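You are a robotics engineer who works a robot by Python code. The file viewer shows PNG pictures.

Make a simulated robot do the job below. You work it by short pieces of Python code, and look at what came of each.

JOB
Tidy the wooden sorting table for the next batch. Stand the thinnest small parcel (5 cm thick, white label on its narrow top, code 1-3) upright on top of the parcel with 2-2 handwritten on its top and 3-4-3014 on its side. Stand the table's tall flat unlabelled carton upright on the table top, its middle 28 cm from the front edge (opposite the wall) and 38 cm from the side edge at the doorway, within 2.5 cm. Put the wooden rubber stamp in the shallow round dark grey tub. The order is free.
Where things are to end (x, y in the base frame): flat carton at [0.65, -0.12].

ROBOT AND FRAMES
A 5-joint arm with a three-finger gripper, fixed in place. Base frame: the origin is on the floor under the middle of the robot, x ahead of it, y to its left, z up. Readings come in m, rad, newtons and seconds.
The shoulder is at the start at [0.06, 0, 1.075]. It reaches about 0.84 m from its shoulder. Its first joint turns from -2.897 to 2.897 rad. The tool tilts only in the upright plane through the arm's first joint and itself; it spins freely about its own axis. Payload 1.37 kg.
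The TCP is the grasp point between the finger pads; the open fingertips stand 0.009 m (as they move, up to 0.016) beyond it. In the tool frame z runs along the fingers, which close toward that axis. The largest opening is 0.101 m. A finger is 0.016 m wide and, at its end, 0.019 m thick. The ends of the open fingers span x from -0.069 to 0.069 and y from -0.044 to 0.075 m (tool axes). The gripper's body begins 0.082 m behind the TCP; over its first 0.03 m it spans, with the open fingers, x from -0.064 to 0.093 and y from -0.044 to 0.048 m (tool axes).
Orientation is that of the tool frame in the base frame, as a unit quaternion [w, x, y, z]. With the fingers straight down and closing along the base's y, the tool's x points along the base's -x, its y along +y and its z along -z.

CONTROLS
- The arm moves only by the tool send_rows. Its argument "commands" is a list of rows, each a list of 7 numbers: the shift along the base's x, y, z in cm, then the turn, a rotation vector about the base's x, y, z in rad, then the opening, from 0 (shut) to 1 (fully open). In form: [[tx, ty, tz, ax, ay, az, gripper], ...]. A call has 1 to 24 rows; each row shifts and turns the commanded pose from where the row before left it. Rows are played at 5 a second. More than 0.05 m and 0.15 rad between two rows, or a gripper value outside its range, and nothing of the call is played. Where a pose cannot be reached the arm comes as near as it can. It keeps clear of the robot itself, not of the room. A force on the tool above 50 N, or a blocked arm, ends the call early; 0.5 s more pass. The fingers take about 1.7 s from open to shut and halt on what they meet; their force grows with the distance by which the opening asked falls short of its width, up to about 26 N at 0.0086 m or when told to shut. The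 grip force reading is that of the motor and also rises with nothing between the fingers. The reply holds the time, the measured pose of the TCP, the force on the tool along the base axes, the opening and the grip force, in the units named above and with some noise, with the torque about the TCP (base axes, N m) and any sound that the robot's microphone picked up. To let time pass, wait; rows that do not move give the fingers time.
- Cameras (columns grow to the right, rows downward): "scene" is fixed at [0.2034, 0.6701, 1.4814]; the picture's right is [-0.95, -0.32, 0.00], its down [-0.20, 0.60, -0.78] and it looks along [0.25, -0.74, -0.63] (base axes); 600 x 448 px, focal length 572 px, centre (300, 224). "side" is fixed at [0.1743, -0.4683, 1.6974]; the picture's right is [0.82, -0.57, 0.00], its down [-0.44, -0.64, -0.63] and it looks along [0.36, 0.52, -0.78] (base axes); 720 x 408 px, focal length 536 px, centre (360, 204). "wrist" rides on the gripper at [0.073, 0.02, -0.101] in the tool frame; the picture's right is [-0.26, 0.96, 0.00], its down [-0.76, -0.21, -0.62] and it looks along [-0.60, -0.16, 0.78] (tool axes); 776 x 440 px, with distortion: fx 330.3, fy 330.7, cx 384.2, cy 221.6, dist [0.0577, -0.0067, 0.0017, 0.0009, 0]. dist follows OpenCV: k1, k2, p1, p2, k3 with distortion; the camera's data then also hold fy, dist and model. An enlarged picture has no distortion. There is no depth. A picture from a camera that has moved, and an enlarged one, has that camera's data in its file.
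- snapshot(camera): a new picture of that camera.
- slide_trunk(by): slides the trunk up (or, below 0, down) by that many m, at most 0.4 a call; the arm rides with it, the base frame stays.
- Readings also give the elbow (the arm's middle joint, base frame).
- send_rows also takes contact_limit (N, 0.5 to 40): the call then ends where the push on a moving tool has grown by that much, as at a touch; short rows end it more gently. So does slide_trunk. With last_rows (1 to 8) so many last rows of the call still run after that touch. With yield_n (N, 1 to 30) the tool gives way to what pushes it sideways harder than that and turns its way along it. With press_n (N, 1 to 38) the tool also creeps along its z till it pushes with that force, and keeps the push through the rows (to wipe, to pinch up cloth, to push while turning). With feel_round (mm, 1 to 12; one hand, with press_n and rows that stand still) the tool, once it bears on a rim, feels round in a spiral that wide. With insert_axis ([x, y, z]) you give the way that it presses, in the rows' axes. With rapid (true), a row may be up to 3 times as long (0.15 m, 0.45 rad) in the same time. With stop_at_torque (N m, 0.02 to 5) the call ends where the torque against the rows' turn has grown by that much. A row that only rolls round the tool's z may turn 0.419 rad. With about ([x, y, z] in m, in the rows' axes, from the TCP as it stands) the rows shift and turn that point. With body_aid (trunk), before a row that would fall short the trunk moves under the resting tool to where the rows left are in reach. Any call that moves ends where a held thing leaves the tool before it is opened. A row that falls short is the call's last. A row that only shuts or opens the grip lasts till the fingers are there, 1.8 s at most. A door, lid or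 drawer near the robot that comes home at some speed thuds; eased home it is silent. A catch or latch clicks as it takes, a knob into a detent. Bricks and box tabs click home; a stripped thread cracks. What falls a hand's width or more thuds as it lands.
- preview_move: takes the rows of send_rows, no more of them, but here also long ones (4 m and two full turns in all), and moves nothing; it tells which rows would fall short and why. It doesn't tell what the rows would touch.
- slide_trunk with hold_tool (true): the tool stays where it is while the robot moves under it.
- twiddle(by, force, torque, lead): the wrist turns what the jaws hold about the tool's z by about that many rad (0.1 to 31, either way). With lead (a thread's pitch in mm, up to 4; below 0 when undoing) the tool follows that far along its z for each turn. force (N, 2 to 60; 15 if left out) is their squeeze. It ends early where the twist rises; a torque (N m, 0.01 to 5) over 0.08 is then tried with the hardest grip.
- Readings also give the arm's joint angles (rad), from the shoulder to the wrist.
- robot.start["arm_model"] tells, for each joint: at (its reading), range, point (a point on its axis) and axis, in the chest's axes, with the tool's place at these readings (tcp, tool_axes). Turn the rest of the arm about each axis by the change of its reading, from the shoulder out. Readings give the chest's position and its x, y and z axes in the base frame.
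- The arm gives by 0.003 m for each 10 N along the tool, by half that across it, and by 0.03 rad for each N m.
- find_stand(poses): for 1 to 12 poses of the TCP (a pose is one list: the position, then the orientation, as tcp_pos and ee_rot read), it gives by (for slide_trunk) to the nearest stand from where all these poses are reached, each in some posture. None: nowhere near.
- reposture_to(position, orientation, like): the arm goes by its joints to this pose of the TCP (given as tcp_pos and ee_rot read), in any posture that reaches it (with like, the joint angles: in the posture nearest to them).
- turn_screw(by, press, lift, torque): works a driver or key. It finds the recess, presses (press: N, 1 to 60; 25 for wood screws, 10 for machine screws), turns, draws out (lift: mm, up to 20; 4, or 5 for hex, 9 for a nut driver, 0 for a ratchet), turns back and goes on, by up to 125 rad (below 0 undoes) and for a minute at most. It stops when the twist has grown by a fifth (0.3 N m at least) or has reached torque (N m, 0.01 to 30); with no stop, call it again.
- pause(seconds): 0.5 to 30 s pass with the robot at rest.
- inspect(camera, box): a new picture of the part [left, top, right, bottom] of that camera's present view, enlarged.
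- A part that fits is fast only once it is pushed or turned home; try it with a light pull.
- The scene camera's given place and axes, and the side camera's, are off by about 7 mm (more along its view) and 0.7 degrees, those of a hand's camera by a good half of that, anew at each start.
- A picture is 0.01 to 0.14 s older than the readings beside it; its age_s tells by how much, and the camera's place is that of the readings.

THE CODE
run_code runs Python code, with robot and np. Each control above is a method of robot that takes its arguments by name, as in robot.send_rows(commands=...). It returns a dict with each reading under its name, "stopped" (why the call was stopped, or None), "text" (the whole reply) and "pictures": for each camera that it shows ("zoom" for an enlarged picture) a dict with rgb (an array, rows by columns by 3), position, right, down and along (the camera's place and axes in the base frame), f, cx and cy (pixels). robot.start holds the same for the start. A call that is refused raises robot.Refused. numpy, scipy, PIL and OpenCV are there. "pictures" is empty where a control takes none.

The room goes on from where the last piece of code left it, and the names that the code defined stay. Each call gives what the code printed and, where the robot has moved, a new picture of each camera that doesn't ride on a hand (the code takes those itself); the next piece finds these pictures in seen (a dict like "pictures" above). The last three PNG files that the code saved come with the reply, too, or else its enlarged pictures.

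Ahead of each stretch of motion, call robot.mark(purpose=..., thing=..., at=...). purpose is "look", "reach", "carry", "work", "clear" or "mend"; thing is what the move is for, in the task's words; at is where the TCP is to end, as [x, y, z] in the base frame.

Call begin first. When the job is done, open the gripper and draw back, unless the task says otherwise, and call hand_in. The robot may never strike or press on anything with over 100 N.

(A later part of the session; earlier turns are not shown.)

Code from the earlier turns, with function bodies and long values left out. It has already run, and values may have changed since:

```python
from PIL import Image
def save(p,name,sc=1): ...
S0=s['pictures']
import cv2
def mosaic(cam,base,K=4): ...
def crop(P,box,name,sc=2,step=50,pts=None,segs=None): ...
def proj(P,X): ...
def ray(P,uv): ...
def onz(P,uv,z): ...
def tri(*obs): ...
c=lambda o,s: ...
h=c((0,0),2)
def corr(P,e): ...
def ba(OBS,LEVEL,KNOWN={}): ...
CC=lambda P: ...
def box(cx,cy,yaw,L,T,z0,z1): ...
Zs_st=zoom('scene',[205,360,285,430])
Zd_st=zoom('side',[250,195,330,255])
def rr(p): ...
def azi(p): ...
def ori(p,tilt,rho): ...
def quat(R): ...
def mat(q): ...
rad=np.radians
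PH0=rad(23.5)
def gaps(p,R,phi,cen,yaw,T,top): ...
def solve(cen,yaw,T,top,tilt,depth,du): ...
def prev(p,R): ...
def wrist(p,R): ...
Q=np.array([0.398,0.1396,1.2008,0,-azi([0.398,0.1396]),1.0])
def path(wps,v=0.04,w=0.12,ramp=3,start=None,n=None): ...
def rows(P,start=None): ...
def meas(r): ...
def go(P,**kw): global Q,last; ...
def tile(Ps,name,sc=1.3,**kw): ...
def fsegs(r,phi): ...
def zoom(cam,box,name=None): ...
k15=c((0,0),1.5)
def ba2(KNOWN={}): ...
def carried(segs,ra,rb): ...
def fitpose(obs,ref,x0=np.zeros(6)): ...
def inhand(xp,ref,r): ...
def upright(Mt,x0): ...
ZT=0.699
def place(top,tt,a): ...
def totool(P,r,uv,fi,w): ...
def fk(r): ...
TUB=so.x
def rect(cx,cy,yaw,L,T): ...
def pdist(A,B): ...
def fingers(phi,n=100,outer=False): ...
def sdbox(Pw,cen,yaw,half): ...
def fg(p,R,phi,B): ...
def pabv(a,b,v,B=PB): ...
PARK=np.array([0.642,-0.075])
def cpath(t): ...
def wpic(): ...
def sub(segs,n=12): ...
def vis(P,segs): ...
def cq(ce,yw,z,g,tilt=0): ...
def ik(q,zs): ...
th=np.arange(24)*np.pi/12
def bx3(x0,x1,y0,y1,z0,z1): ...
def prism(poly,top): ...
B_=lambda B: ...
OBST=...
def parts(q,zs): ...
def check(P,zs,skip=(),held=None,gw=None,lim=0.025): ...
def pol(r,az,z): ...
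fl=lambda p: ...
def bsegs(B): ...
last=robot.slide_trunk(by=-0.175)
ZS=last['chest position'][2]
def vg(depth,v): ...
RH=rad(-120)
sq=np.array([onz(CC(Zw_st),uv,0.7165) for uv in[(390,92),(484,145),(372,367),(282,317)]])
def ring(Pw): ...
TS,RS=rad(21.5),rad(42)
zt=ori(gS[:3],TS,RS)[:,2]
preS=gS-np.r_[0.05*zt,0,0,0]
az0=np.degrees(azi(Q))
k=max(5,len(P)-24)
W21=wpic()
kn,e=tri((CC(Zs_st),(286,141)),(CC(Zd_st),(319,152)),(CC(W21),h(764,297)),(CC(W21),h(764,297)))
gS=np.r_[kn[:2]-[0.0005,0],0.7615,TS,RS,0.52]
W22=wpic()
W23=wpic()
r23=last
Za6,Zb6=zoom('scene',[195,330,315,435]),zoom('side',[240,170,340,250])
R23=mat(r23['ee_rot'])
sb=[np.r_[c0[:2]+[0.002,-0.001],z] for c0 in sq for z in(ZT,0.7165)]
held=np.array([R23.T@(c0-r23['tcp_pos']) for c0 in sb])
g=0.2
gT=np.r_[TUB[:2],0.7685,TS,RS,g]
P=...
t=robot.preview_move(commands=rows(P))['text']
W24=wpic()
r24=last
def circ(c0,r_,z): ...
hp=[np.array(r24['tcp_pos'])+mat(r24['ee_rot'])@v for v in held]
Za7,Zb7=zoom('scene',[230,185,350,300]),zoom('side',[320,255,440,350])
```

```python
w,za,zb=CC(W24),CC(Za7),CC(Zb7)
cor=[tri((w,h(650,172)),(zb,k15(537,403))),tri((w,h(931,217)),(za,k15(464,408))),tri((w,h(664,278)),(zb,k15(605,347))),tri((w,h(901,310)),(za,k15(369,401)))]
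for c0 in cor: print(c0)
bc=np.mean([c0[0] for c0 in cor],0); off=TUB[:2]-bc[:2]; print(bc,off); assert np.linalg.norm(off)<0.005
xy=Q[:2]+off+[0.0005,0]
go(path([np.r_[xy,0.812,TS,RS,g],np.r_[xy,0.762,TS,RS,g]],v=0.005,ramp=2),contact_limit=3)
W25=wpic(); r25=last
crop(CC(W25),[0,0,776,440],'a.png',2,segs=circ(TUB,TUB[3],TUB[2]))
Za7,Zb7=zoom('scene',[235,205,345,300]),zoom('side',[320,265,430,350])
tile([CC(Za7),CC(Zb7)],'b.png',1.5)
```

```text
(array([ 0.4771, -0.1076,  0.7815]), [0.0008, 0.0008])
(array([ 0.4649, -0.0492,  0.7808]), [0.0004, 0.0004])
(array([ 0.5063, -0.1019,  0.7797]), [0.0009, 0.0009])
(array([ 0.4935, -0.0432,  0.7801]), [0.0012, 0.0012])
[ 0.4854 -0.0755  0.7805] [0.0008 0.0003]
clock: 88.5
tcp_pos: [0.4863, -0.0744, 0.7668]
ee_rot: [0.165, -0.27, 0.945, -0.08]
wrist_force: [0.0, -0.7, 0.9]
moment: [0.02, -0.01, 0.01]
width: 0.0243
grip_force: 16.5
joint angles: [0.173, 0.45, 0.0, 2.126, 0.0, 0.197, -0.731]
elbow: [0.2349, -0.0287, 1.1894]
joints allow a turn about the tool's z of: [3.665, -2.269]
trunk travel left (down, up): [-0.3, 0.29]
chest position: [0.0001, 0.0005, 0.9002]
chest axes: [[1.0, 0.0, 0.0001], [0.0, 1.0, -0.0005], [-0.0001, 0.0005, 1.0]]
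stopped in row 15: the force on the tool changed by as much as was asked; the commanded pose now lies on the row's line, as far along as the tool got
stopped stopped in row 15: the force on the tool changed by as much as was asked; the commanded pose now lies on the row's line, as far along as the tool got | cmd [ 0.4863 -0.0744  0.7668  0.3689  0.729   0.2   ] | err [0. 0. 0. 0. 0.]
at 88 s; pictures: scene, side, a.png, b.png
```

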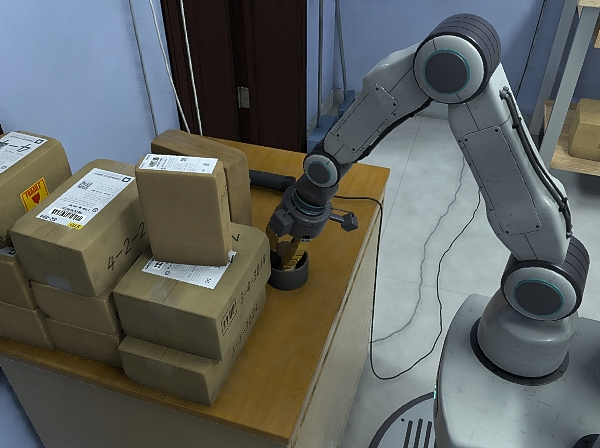

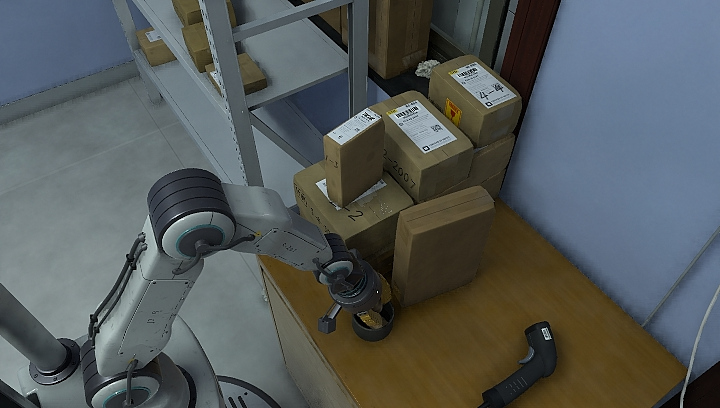

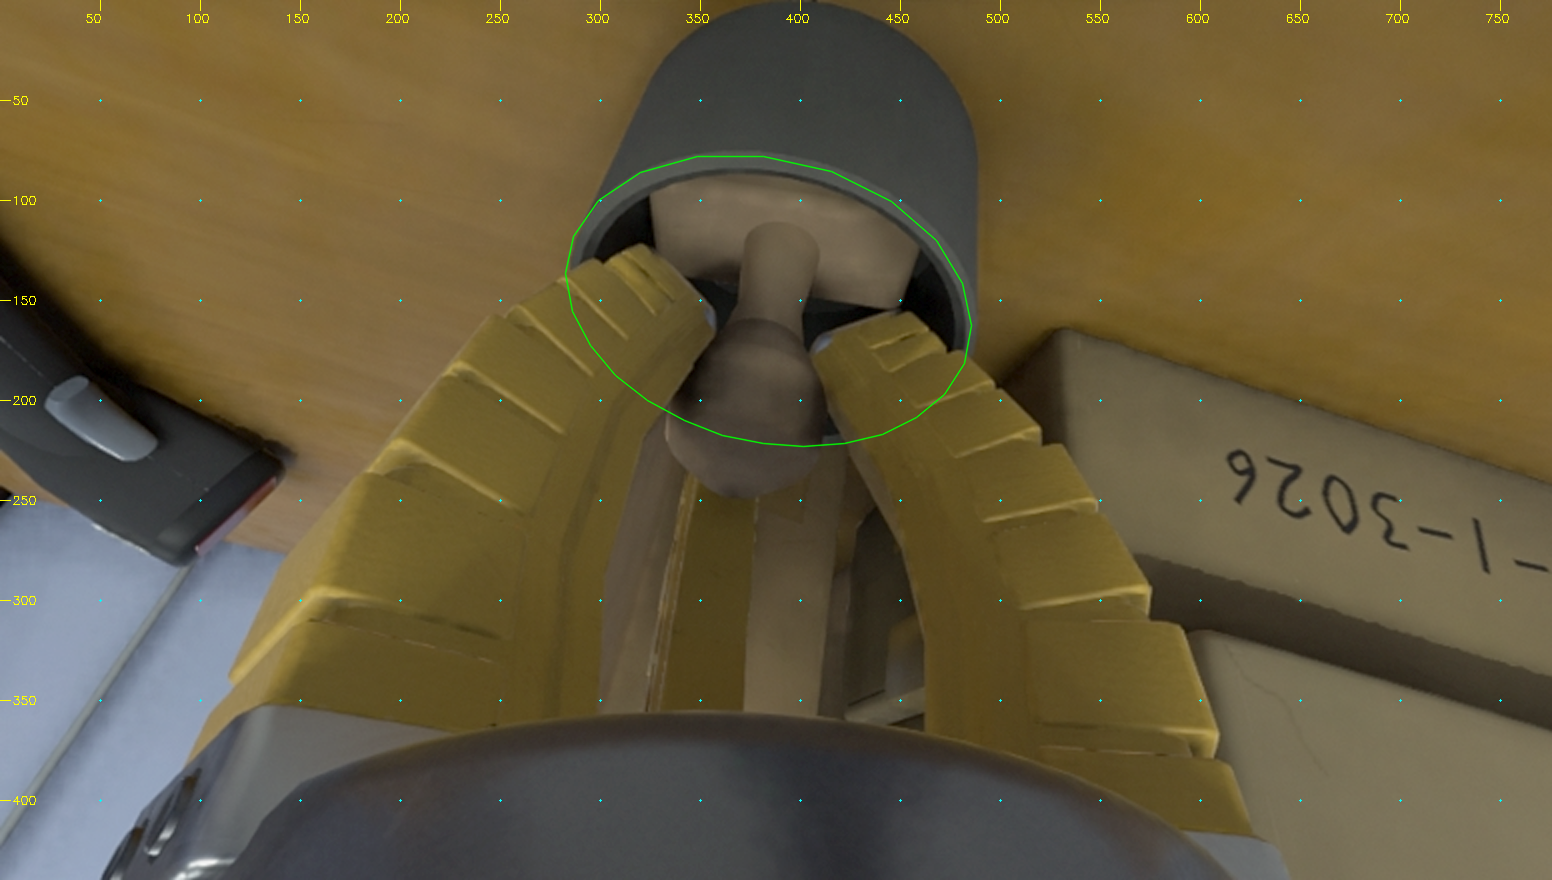

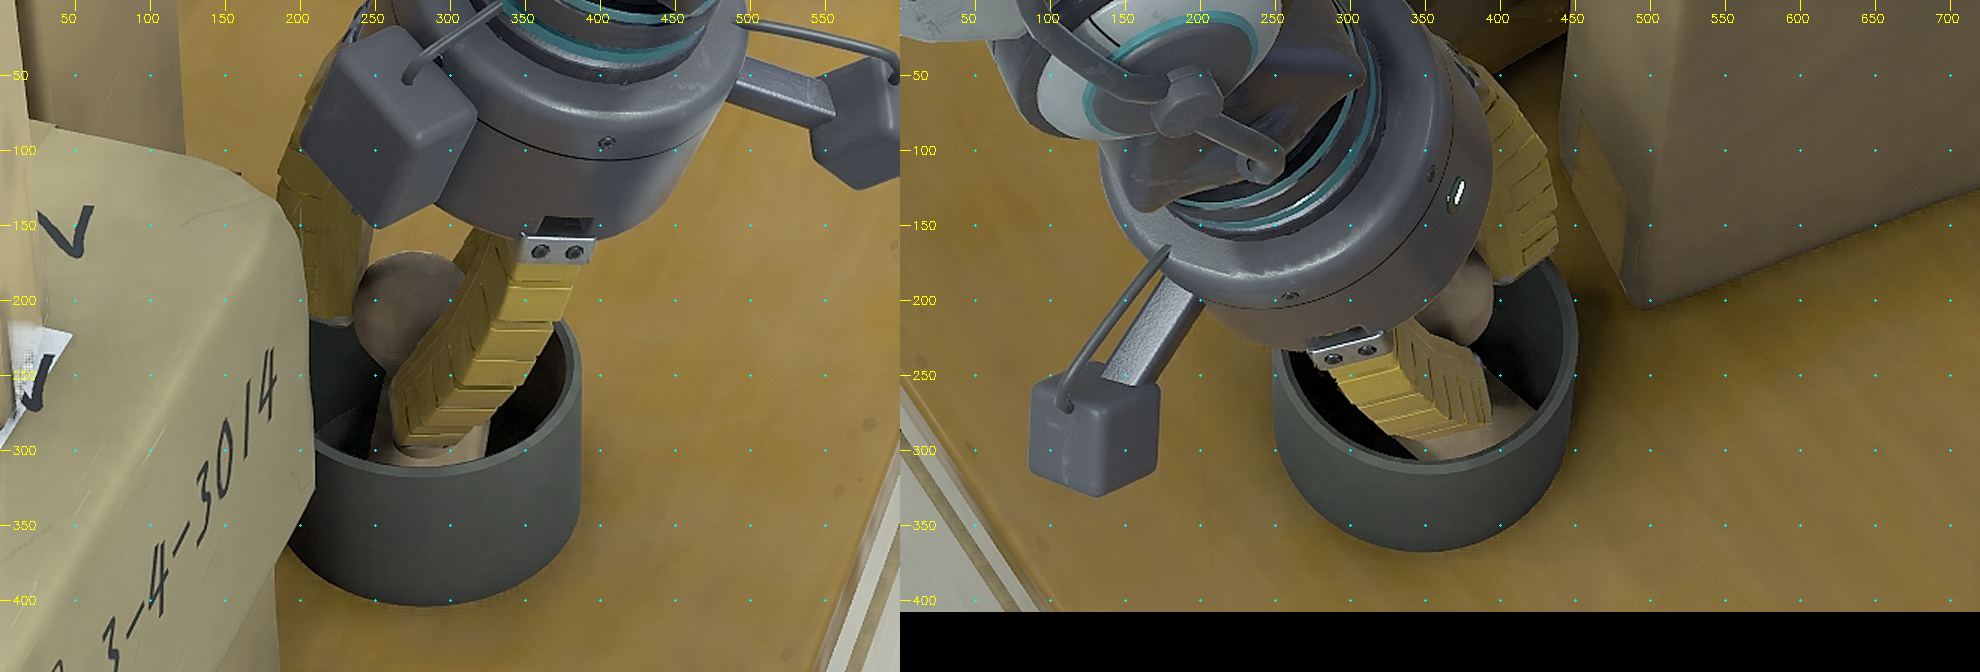

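```python
zt=ori(Q[:3],Q[3],Q[4])[:,2]; out=np.r_[Q[:3]-0.035*zt,Q[3:5],0.5]
robot.mark(purpose='clear',thing='wooden rubber stamp',at=fl(out[:3]+[0,0,0.25]))
go([np.r_[Q[:5],0.37]])
P=np.array([np.r_[Q[:3]-d*zt,Q[3:5],g_] for d,g_ in[(0.002,0.40),(0.006,0.48),(0.013,0.5),(0.024,0.5),(0.035,0.5)]])
go(P); assert not last['stopped']
Wc=wpic(); crop(Wc,[0,0,776,440],'c.png',1.5)
mn=min(f(v).min() for dz in np.linspace(0,0.25,11) for v in parts(Q+[0,0,dz,0,0,0],ZS+dz).values() for f in OBST.values()); print(mn); assert mn>0.015
last=robot.slide_trunk(by=0.25); assert not last['stopped']; Q[2]+=0.25; ZS=last['chest position'][2]; print(meas(last)-Q[:5],ZS)
TC=rad(2.5)
def cq2(ce,yw,z,g,o=0.0132):
    p=np.r_[ce+o*np.array([-np.sin(yw),np.cos(yw)]),z]; return np.r_[p,TC,yw+rad(60)-azi(p),g]
gC=cq2(PARK,rad(-12),0.943,1); preC=cq2(PARK,rad(-12),0.988,1)
P=path([np.r_[0.60,-0.062,1.025,rad(6),preC[4],1],preC],v=0.028,ramp=3); P[:,5]=1; check(P,ZS)
t=robot.preview_move(commands=rows(np.vstack([P,gC,cq2(np.array([0.65,-0.121]),0,0.955,1),cq2(np.array([0.65,-0.121]),0,1.0,1)])))['text']; print(t); assert 'every row' in t
robot.mark(purpose='reach',thing='tall flat unlabelled carton',at=fl(gC))
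go(P)
W26=wpic(); r26=last
CB=dict(cen=np.r_[PARK,0.83],yaw=rad(-12),half=np.array([0.087,0.029,0.131])); u=np.array([np.cos(CB['yaw']),np.sin(CB['yaw']),0]); tc=np.r_[PARK,0.9617]
crop(CC(W26),[0,0,776,440],'a.png',2,segs=vis(W26,bsegs(CB)+[(tc-0.081*u,tc+0.081*u)]))
Zb8=zoom('side',[340,165,540,350])
tile([CC(zoom('scene',[140,70,340,300])),CC(Zb8)],'b.png',1.5,segs=bsegs(CB),pts=[tc-0.081*u,tc+0.081*u])
```

```text
clock: 89.2
tcp_pos: [0.4866, -0.0749, 0.7668]
ee_rot: [0.165, -0.271, 0.945, -0.081]
wrist_force: [0.3, -0.1, -0.1]
mean force: [-0.19, -0.08, 0.16]
moment: [-0.01, -0.05, 0.02]
width: 0.0369
grip_force: 2.9
joint angles: [0.175, 0.452, 0.0, 2.124, 0.0, 0.197, -0.731]
elbow: [0.2349, -0.0287, 1.1894]
joints allow a turn about the tool's z of: [3.665, -2.269]
trunk travel left (down, up): [-0.3, 0.29]
chest position: [0.0001, 0.0005, 0.9002]
chest axes: [[1.0, 0.0, 0.0001], [0.0, 1.0, -0.0005], [-0.0001, 0.0005, 1.0]]
stopped None | cmd [ 0.4863 -0.0744  0.7668  0.3689  0.729   0.37  ] | err [ 0.0003 -0.0005  0.      0.0008  0.0032]
clock: 90.7
tcp_pos: [0.4752, -0.0731, 0.799]
ee_rot: [0.166, -0.271, 0.945, -0.082]
wrist_force: [-0.7, 1.0, 0.5]
moment: [-0.01, 0.02, 0.0]
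width: 0.0493
grip_force: 2.7
joint angles: [0.175, 0.349, 0.0, 2.14, 0.0, 0.283, -0.733]
elbow: [0.2073, -0.0258, 1.2048]
joints allow a turn about the tool's z of: [3.665, -2.269]
trunk travel left (down, up): [-0.3, 0.29]
chest position: [0.0, 0.0005, 0.9002]
chest axes: [[1.0, 0.0, 0.0002], [0.0, 1.0, -0.0005], [-0.0002, 0.0005, 1.0]]
stopped None | cmd [ 0.4739 -0.0722  0.7994  0.3689  0.729   0.5   ] | err [ 0.0013 -0.0009 -0.0004  0.0034  0.0038]
0.022152387606270824
[-0.0012 -0.0007 -0.0006  0.0008  0.0041] 1.1512
  n 10 joints [0.3695 0.7792 0.3227 0.3662] [1.1067 2.0968 1.2121 0.5832]
  near {('f0', 'cart'): (0.0172, 9), ('f1', 'cart'): (0.0232, 9), ('f2', 'cart'): (0.0215, 9)}
every row is in reach
clock: 97.0
tcp_pos: [0.6448, -0.0624, 0.986]
ee_rot: [0.02, -0.406, 0.914, -0.012]
wrist_force: [0.3, 0.9, -0.3]
moment: [-0.02, -0.01, 0.03]
width: 0.0983
grip_force: 0.0
joint angles: [0.106, 1.094, 0.0, 0.81, 0.0, 1.19, -0.944]
elbow: [0.3734, -0.0329, 1.2732]
joints allow a turn about the tool's z of: [3.84, -1.92]
trunk travel left (down, up): [-0.55, 0.04]
chest position: [0.0004, 0.0003, 1.1493]
chest axes: [[1.0, 0.0, -0.0005], [0.0, 1.0, -0.0005], [0.0005, 0.0005, 1.0]]
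stopped None | cmd [ 0.6447 -0.0621  0.988   0.0436  0.9434  1.    ] | err [ 0.0001 -0.0003 -0.002   0.003  -0.0012]
at 97 s; pictures: scene, side, c.png, a.png, b.png
```

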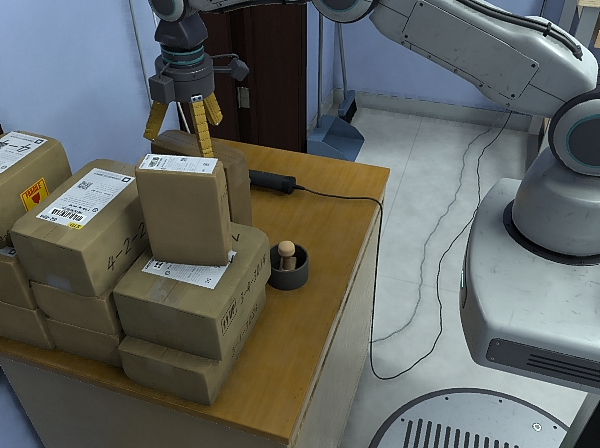

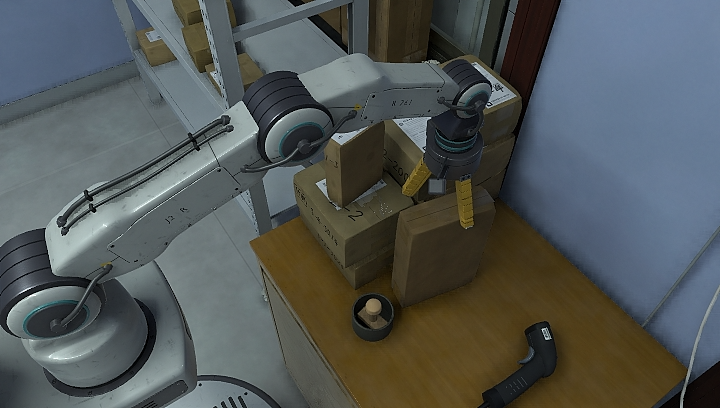

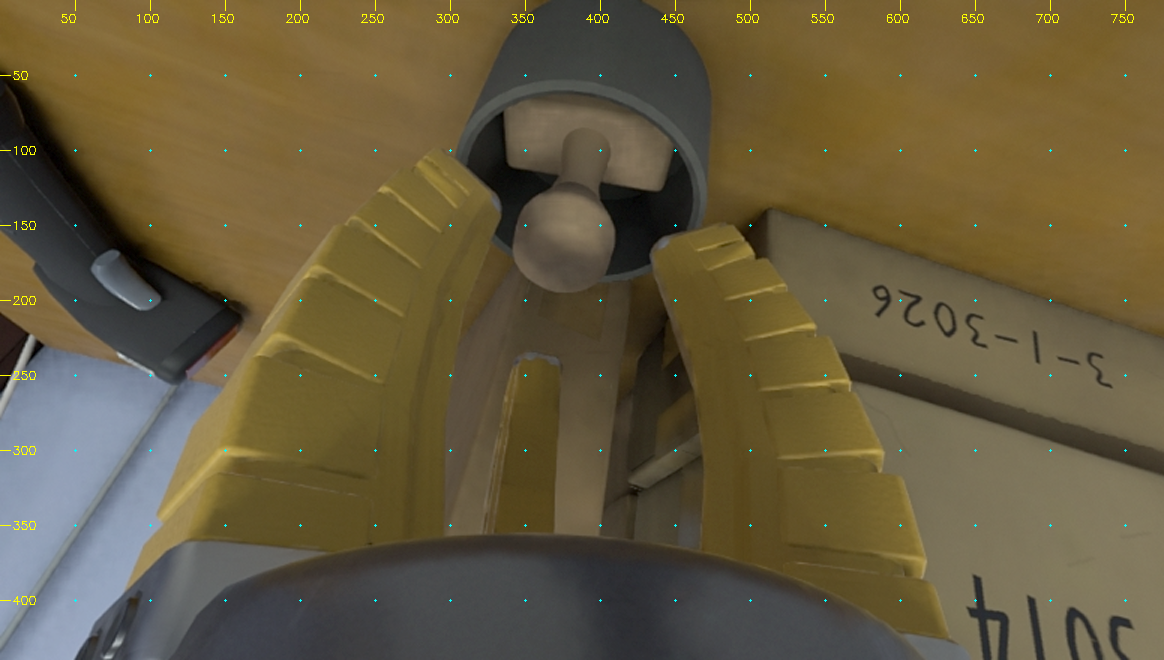

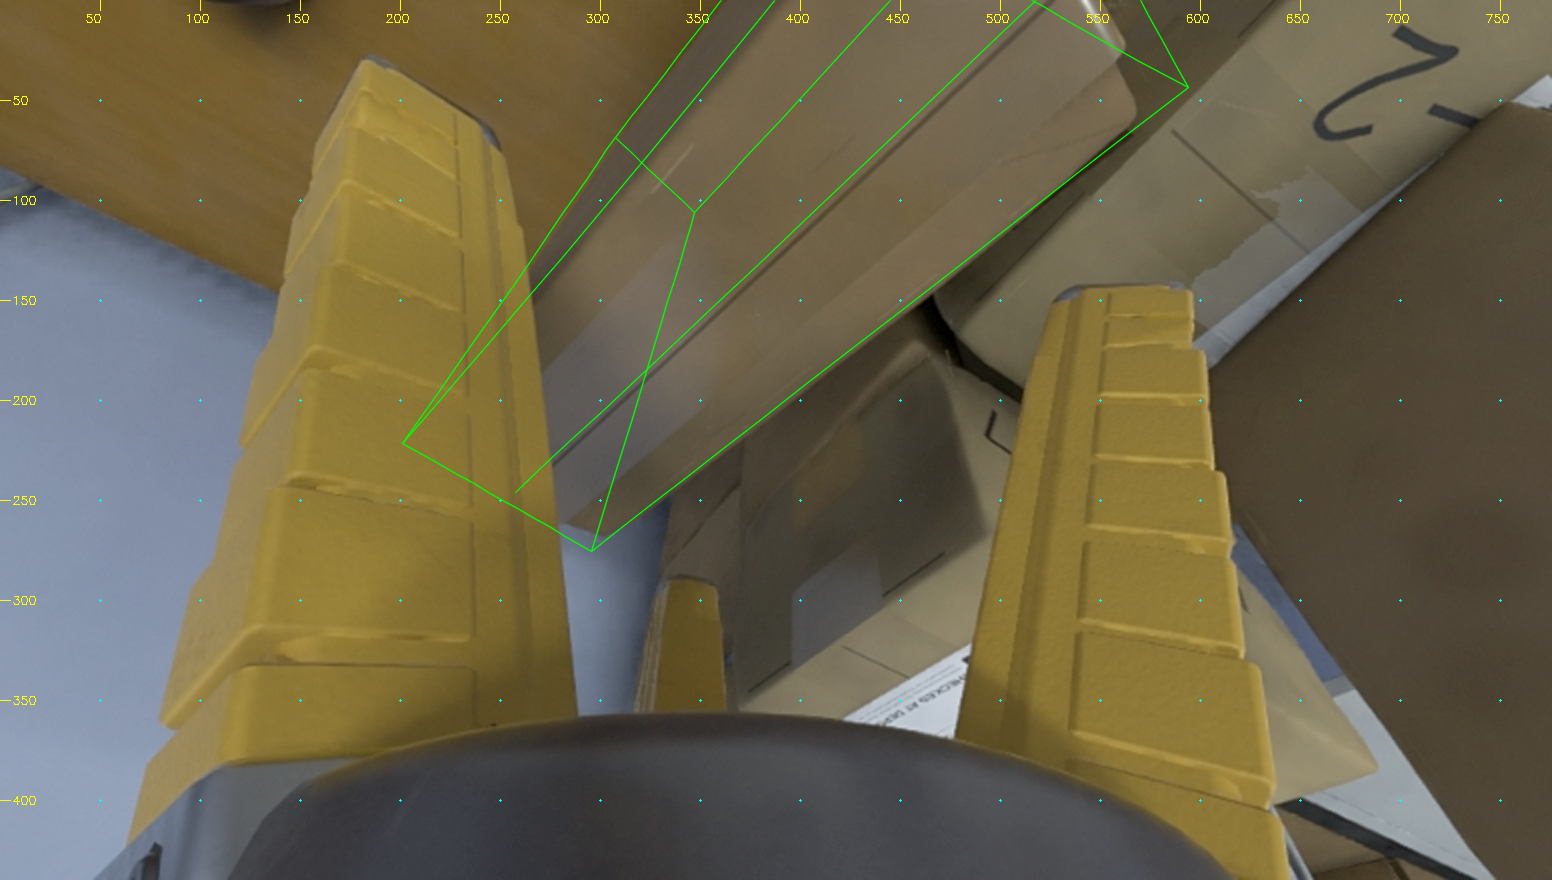

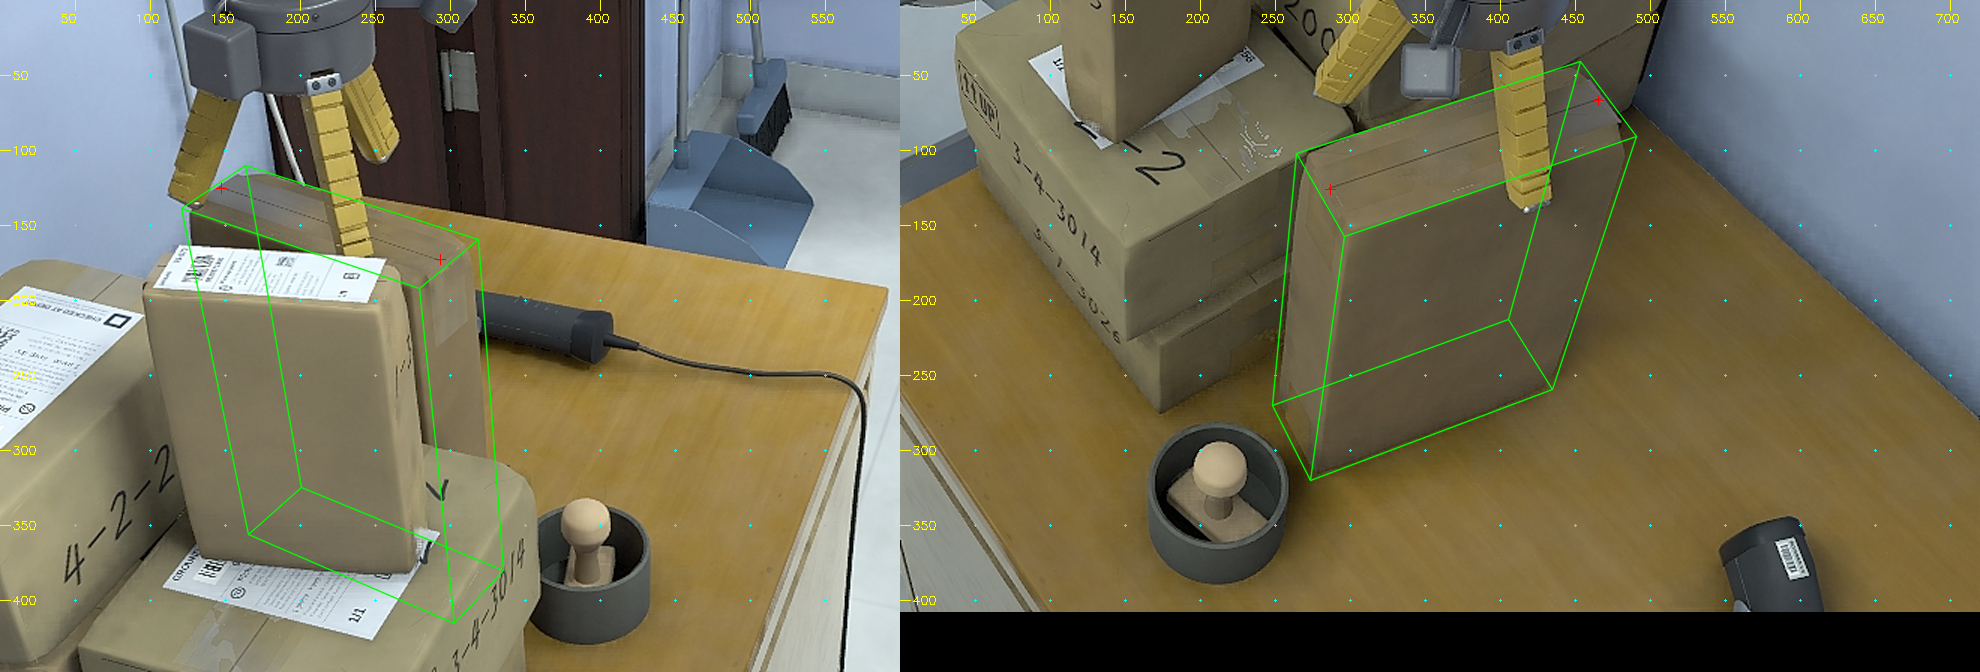

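```python
O=0.0144
gC=cq2(PARK,rad(-12),0.9445,1,O)
go(path([gC],v=0.01,ramp=2),contact_limit=4); assert not last['stopped']
r27=last
go([np.r_[Q[:5],0.0]]*2); assert 0.078<last['width']<0.092 and last['grip_force']>15
W27=wpic()
TG=np.array([0.650,-0.121]); end=cq2(TG,0,0.9445,0,O)
robot.mark(purpose='carry',thing='tall flat unlabelled carton',at=fl(end))
P=path([cq2(PARK+[0.001,-0.004],rad(-11.5),0.955,0,O),cq2((PARK+TG)/2,rad(-6),0.957,0,O),cq2(TG,0,0.953,0,O)],v=0.012,w=0.05,ramp=2)
go(P); assert not last['stopped']
go(path([end-[0,0,0.004,0,0,0]],v=0.003,ramp=1),contact_limit=3)
W28=wpic(); r28=last
tile([W27,W28],'a.png',1.25)
tile([CC(zoom('scene',[140,70,340,300])),CC(zoom('side',[360,175,560,360]))],'b.png',1.5,segs=box(*TG,0,0.174,0.058,ZT,0.961))
```

```text
clock: 99.2
tcp_pos: [0.6463, -0.0605, 0.9438]
ee_rot: [0.021, -0.405, 0.914, -0.012]
wrist_force: [0.5, -0.1, -0.5]
moment: [-0.03, 0.0, 0.03]
width: 0.0983
grip_force: 0.0
joint angles: [0.105, 1.152, 0.0, 0.841, 0.0, 1.1, -0.941]
elbow: [0.3788, -0.033, 1.2541]
joints allow a turn about the tool's z of: [3.84, -1.92]
trunk travel left (down, up): [-0.55, 0.04]
chest position: [0.0005, 0.0003, 1.1493]
chest axes: [[1.0, 0.0, -0.0006], [0.0, 1.0, -0.0005], [0.0006, 0.0005, 1.0]]
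stopped None | cmd [ 0.645  -0.0609  0.9445  0.0436  0.9413  1.    ] | err [ 0.0013  0.0004 -0.0007  0.0047 -0.0045]
clock: 100.4
tcp_pos: [0.6461, -0.0627, 0.9439]
ee_rot: [0.02, -0.407, 0.913, -0.013]
wrist_force: [-0.4, 0.4, 0.2]
mean force: [-0.19, -0.14, -0.06]
moment: [-0.05, -0.05, -0.03]
width: 0.0849
grip_force: 20.4
joint angles: [0.106, 1.154, 0.0, 0.841, 0.0, 1.1, -0.942]
elbow: [0.3806, -0.0344, 1.2553]
joints allow a turn about the tool's z of: [3.84, -1.92]
trunk travel left (down, up): [-0.55, 0.04]
chest position: [0.0005, 0.0003, 1.1493]
chest axes: [[1.0, 0.0, -0.0007], [0.0, 1.0, -0.0005], [0.0007, 0.0005, 1.0]]
stopped None | cmd [ 0.645  -0.0609  0.9445  0.0436  0.9413  0.    ] | err [ 0.0011 -0.0018 -0.0006  0.004   0.0038]
clock: 102.4
tcp_pos: [0.6502, -0.1071, 0.9519]
ee_rot: [0.017, -0.499, 0.866, -0.014]
wrist_force: [-0.6, -0.6, -2.3]
moment: [0.02, -0.01, 0.0]
width: 0.0845
grip_force: 19.8
joint angles: [0.18, 1.213, 0.0, 0.674, 0.0, 1.211, -1.225]
elbow: [0.3833, -0.0609, 1.2353]
joints allow a turn about the tool's z of: [4.189, -1.745]
trunk travel left (down, up): [-0.55, 0.04]
chest position: [0.0007, 0.0001, 1.1493]
chest axes: [[1.0, 0.0, -0.0008], [0.0, 1.0, -0.0003], [0.0008, 0.0003, 1.0]]
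stopped None | cmd [ 0.65   -0.1066  0.953   0.0436  1.2257  0.    ] | err [ 0.0002 -0.0005 -0.0011  0.0004 -0.001 ]
clock: 104.1
tcp_pos: [0.6511, -0.1077, 0.9437]
ee_rot: [0.016, -0.499, 0.866, -0.014]
wrist_force: [-0.1, 0.0, -1.4]
moment: [0.03, 0.0, -0.02]
width: 0.0845
grip_force: 20.0
joint angles: [0.18, 1.222, 0.0, 0.684, 0.0, 1.19, -1.223]
elbow: [0.3849, -0.0595, 1.2344]
joints allow a turn about the tool's z of: [4.189, -1.745]
trunk travel left (down, up): [-0.549, 0.041]
chest position: [0.0005, 0.0001, 1.1493]
chest axes: [[1.0, 0.0, -0.0007], [0.0, 1.0, -0.0004], [0.0007, 0.0004, 1.0]]
stopped in row 6: the force on the tool changed by as much as was asked; the commanded pose now lies on the row's line, as far along as the tool got
stopped stopped in row 6: the force on the tool changed by as much as was asked; the commanded pose now lies on the row's line, as far along as the tool got | cmd [ 0.6511 -0.1077  0.9437  0.0425  1.2254  0.    ] | err [0. 0. 0. 0. 0.]
at 104 s; pictures: scene, side, a.png, b.png
```

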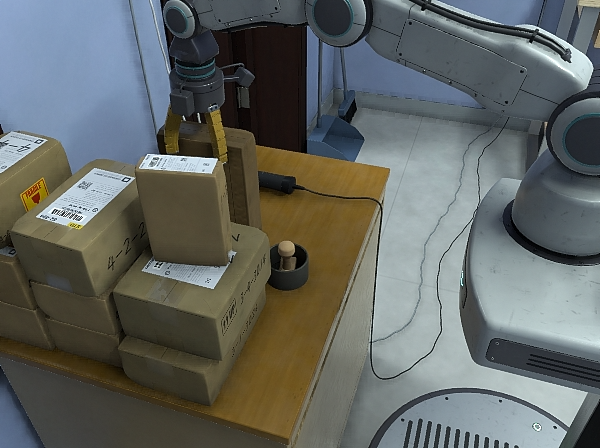

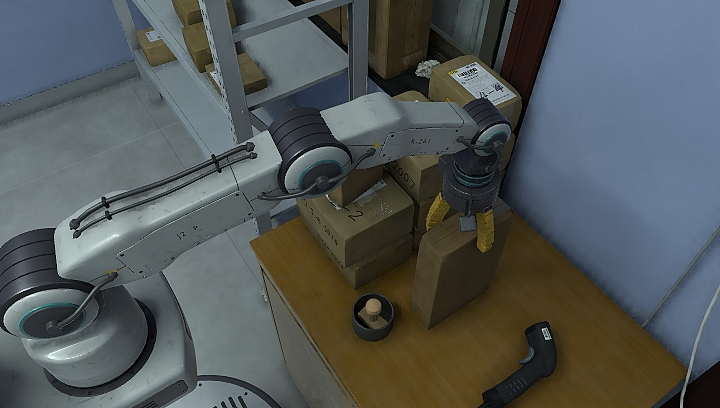

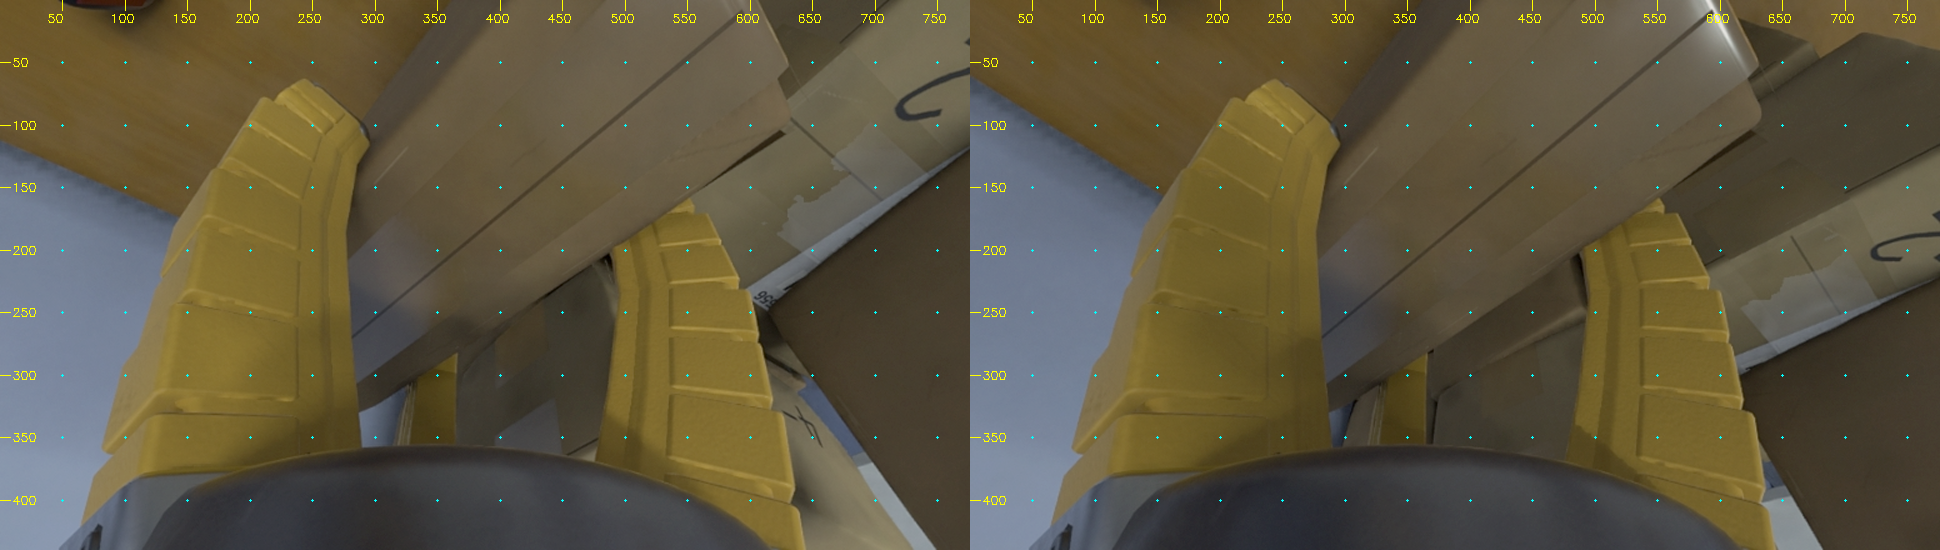

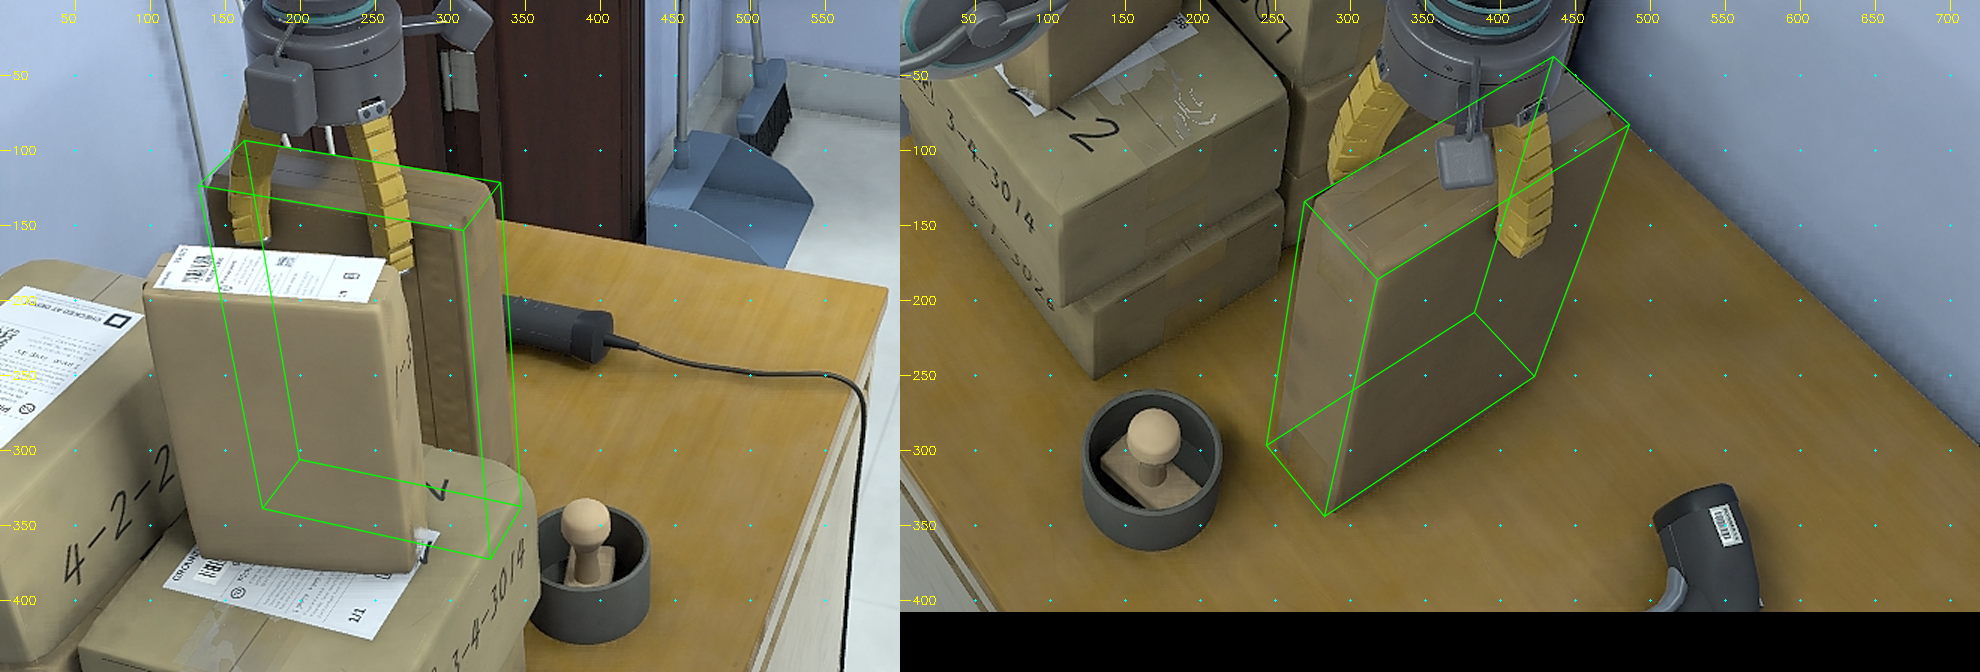

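```python
OBST['cart']=B_(dict(cen=np.r_[TG,0.83],yaw=0,half=np.array([0.087,0.029,0.131])))
fin=np.r_[0.53,-0.12,1.12,TC,Q[4],1]
robot.mark(purpose='clear',thing='tall flat unlabelled carton',at=fl(fin))
go([np.r_[Q[:5],1.0]]); assert last['width']>0.097
P=path([np.r_[Q[0]-0.005,Q[1],0.995,Q[3:]],fin],v=0.03,ramp=3); check(P,ZS)
t=robot.preview_move(commands=rows(P))['text']; print(t); assert 'every row' in t
go(P)
Za9,Zb9=zoom('scene',[120,105,330,300]),zoom('side',[400,180,540,340])
tile([CC(Za9),CC(Zb9)],'a.png',1.5,pts=[[0.65-0.081,-0.12,0.9617],[0.65+0.081,-0.12,0.9617]])
ims=[]
for k in('scene','side'):
    now=np.asarray(robot.snapshot(camera=k)['pictures'][k]['rgb']).astype(float); ims.append(cv2.resize((0.5*now+0.5*np.asarray(S0[k]['rgb'])).astype(np.uint8),None,fx=1.5,fy=1.5))
Image.fromarray(np.hstack([ims[0],np.pad(ims[1],((0,ims[0].shape[0]-ims[1].shape[0]),(0,0),(0,0)))])).save('b.png')
```

```text
clock: 105.1
tcp_pos: [0.6494, -0.1066, 0.9442]
ee_rot: [0.016, -0.499, 0.866, -0.014]
wrist_force: [-0.4, -0.6, -0.8]
mean force: [-0.37, -0.19, -0.3]
moment: [0.01, -0.01, 0.05]
width: 0.0985
grip_force: 0.0
joint angles: [0.18, 1.218, 0.0, 0.691, 0.0, 1.187, -1.223]
elbow: [0.3841, -0.0601, 1.2336]
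joints allow a turn about the tool's z of: [4.189, -1.745]
trunk travel left (down, up): [-0.549, 0.041]
chest position: [0.0004, 0.0001, 1.1493]
chest axes: [[1.0, 0.0, -0.0006], [0.0, 1.0, -0.0004], [0.0006, 0.0004, 1.0]]
stopped None | cmd [ 0.6511 -0.1077  0.9437  0.0425  1.2254  1.    ] | err [-0.0017  0.0011  0.0005 -0.     -0.0013]
  n 11 joints [0.5887 0.6414 1.1754 0.5175] [1.2306 1.3339 1.3096 0.5928]
  near {('f0', 'cart'): (0.0032, 0), ('f1', 'cart'): (0.0067, 0), ('f2', 'cart'): (0.0033, 0)}
every row is in reach
clock: 107.8
tcp_pos: [0.5282, -0.1174, 1.1217]
ee_rot: [0.019, -0.47, 0.882, -0.018]
wrist_force: [0.0, 0.3, -0.5]
moment: [-0.04, -0.04, 0.01]
width: 0.0985
grip_force: 0.0
joint angles: [0.246, 0.571, 0.0, 1.358, 0.0, 1.162, -1.227]
elbow: [0.2647, -0.048, 1.4174]
joints allow a turn about the tool's z of: [4.189, -1.745]
trunk travel left (down, up): [-0.549, 0.041]
chest position: [-0.0, 0.0001, 1.1493]
chest axes: [[1.0, 0.0, -0.0002], [0.0, 1.0, -0.0004], [0.0002, 0.0004, 1.0]]
stopped None | cmd [ 0.53   -0.12    1.12    0.0436  1.2254  1.    ] | err [-0.0018  0.0026  0.0017  0.0087 -0.001 ]
at 108 s; pictures: scene, side, a.png, b.png
```

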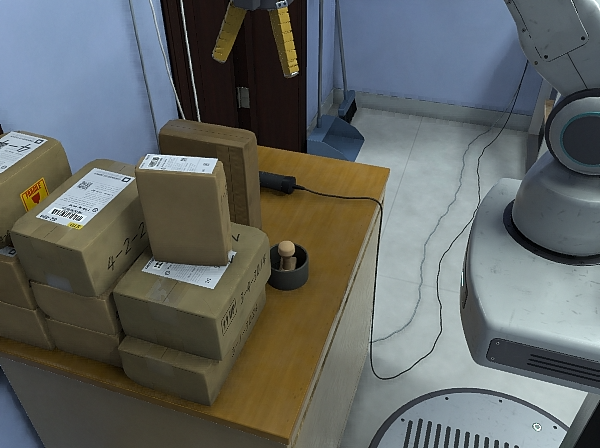

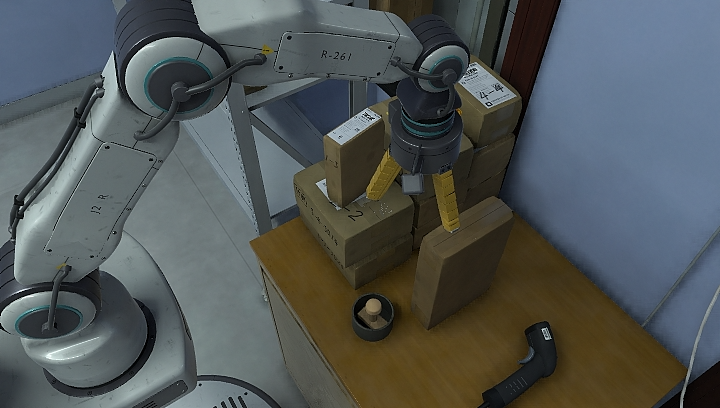

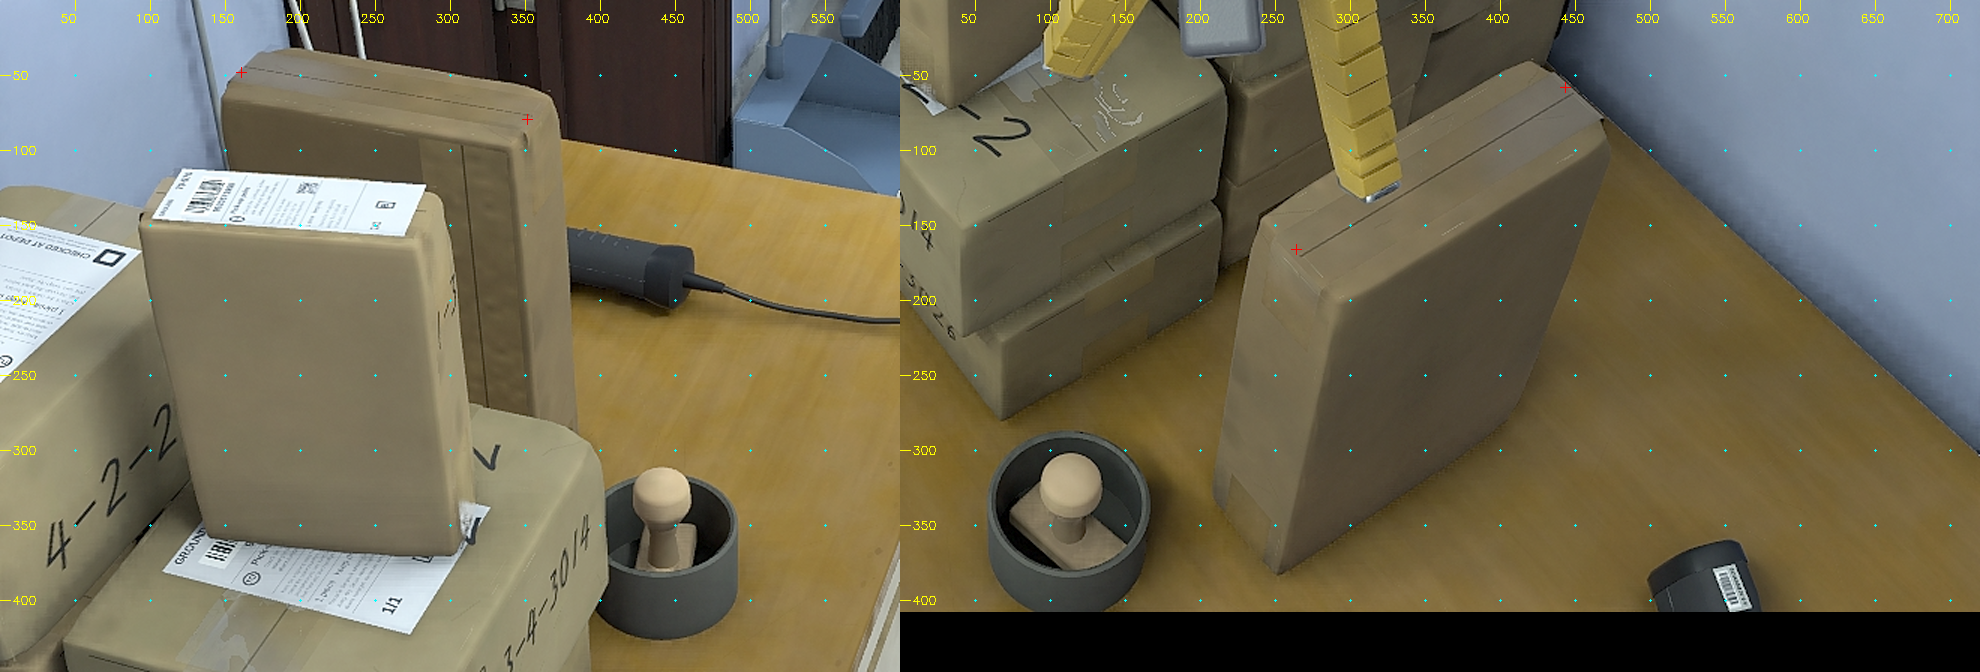

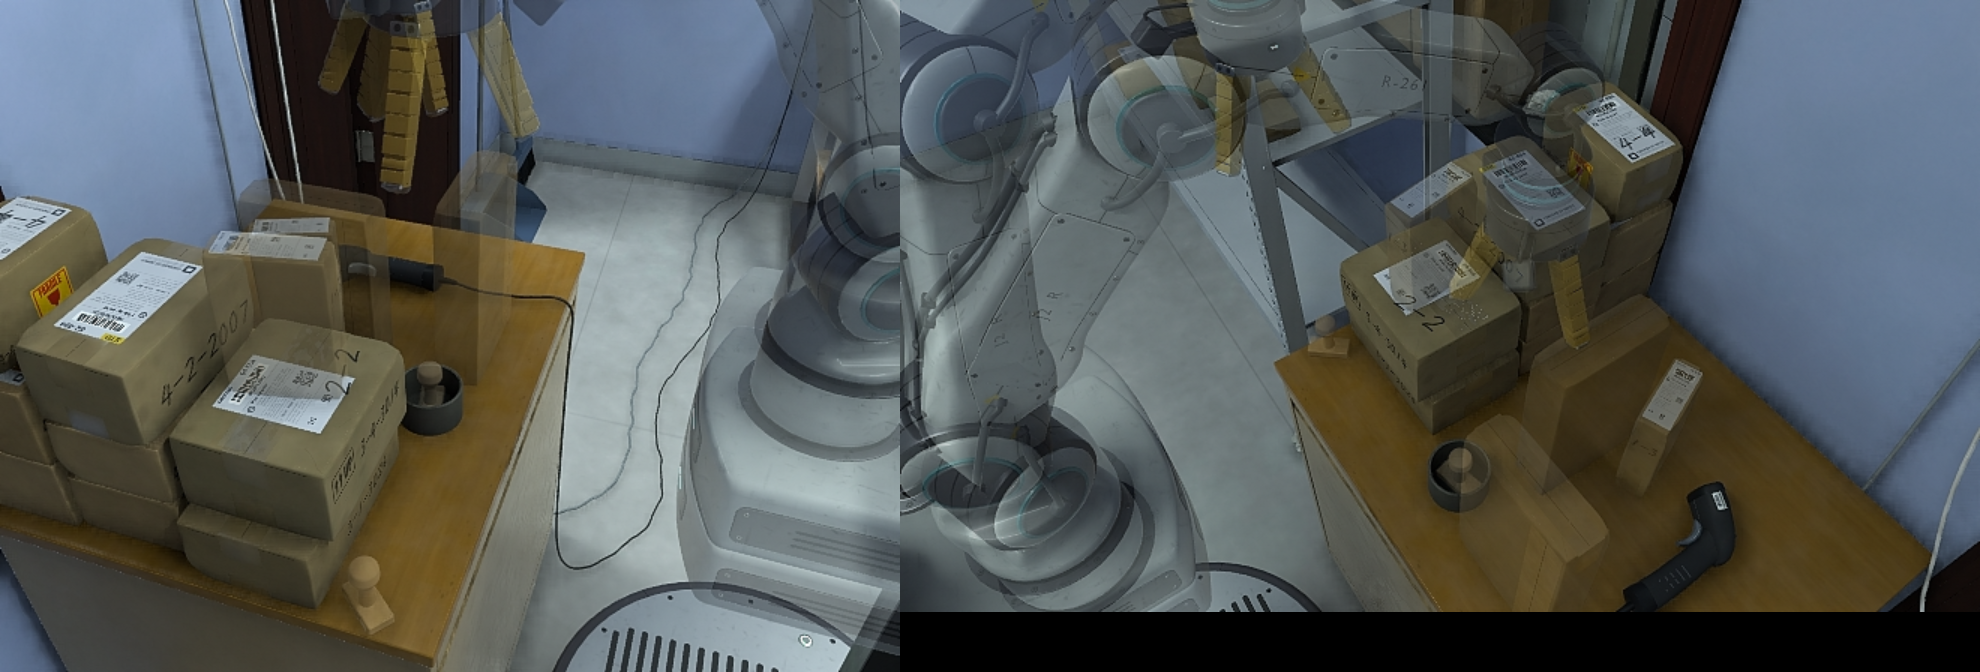

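```python
za,zb=CC(Za9),CC(Zb9)
e1=tri((za,k15(530,116)),(zb,k15(400,256)));e2=tri((za,k15(244,68)),(zb,k15(671,91)));m=(e1[0]+e2[0])/2
print(e1,e2,m,'front',m[0]-0.3705,'side',m[1]+0.502)
print([onz(za,k15(*uv),1.057) for uv in[(153,221),(181,169),(426,184),(406,236)]])
```

```text
(array([ 0.5686, -0.1239,  0.9614]), [0.0003, 0.0003]) (array([ 0.7311, -0.1232,  0.9622]), [0.0001, 0.0001]) [ 0.6499 -0.1236  0.9618] front 0.279383371465636 side 0.37843185525390965
[array([0.6104, 0.1386, 1.057 ]), array([0.6191, 0.1024, 1.057 ]), array([0.5212, 0.0832, 1.057 ]), array([0.5133, 0.1186, 1.057 ])]
at 108 s; pictures: none, as the robot has not moved
```

Request:
hand_in()

```text
Handed in.
```

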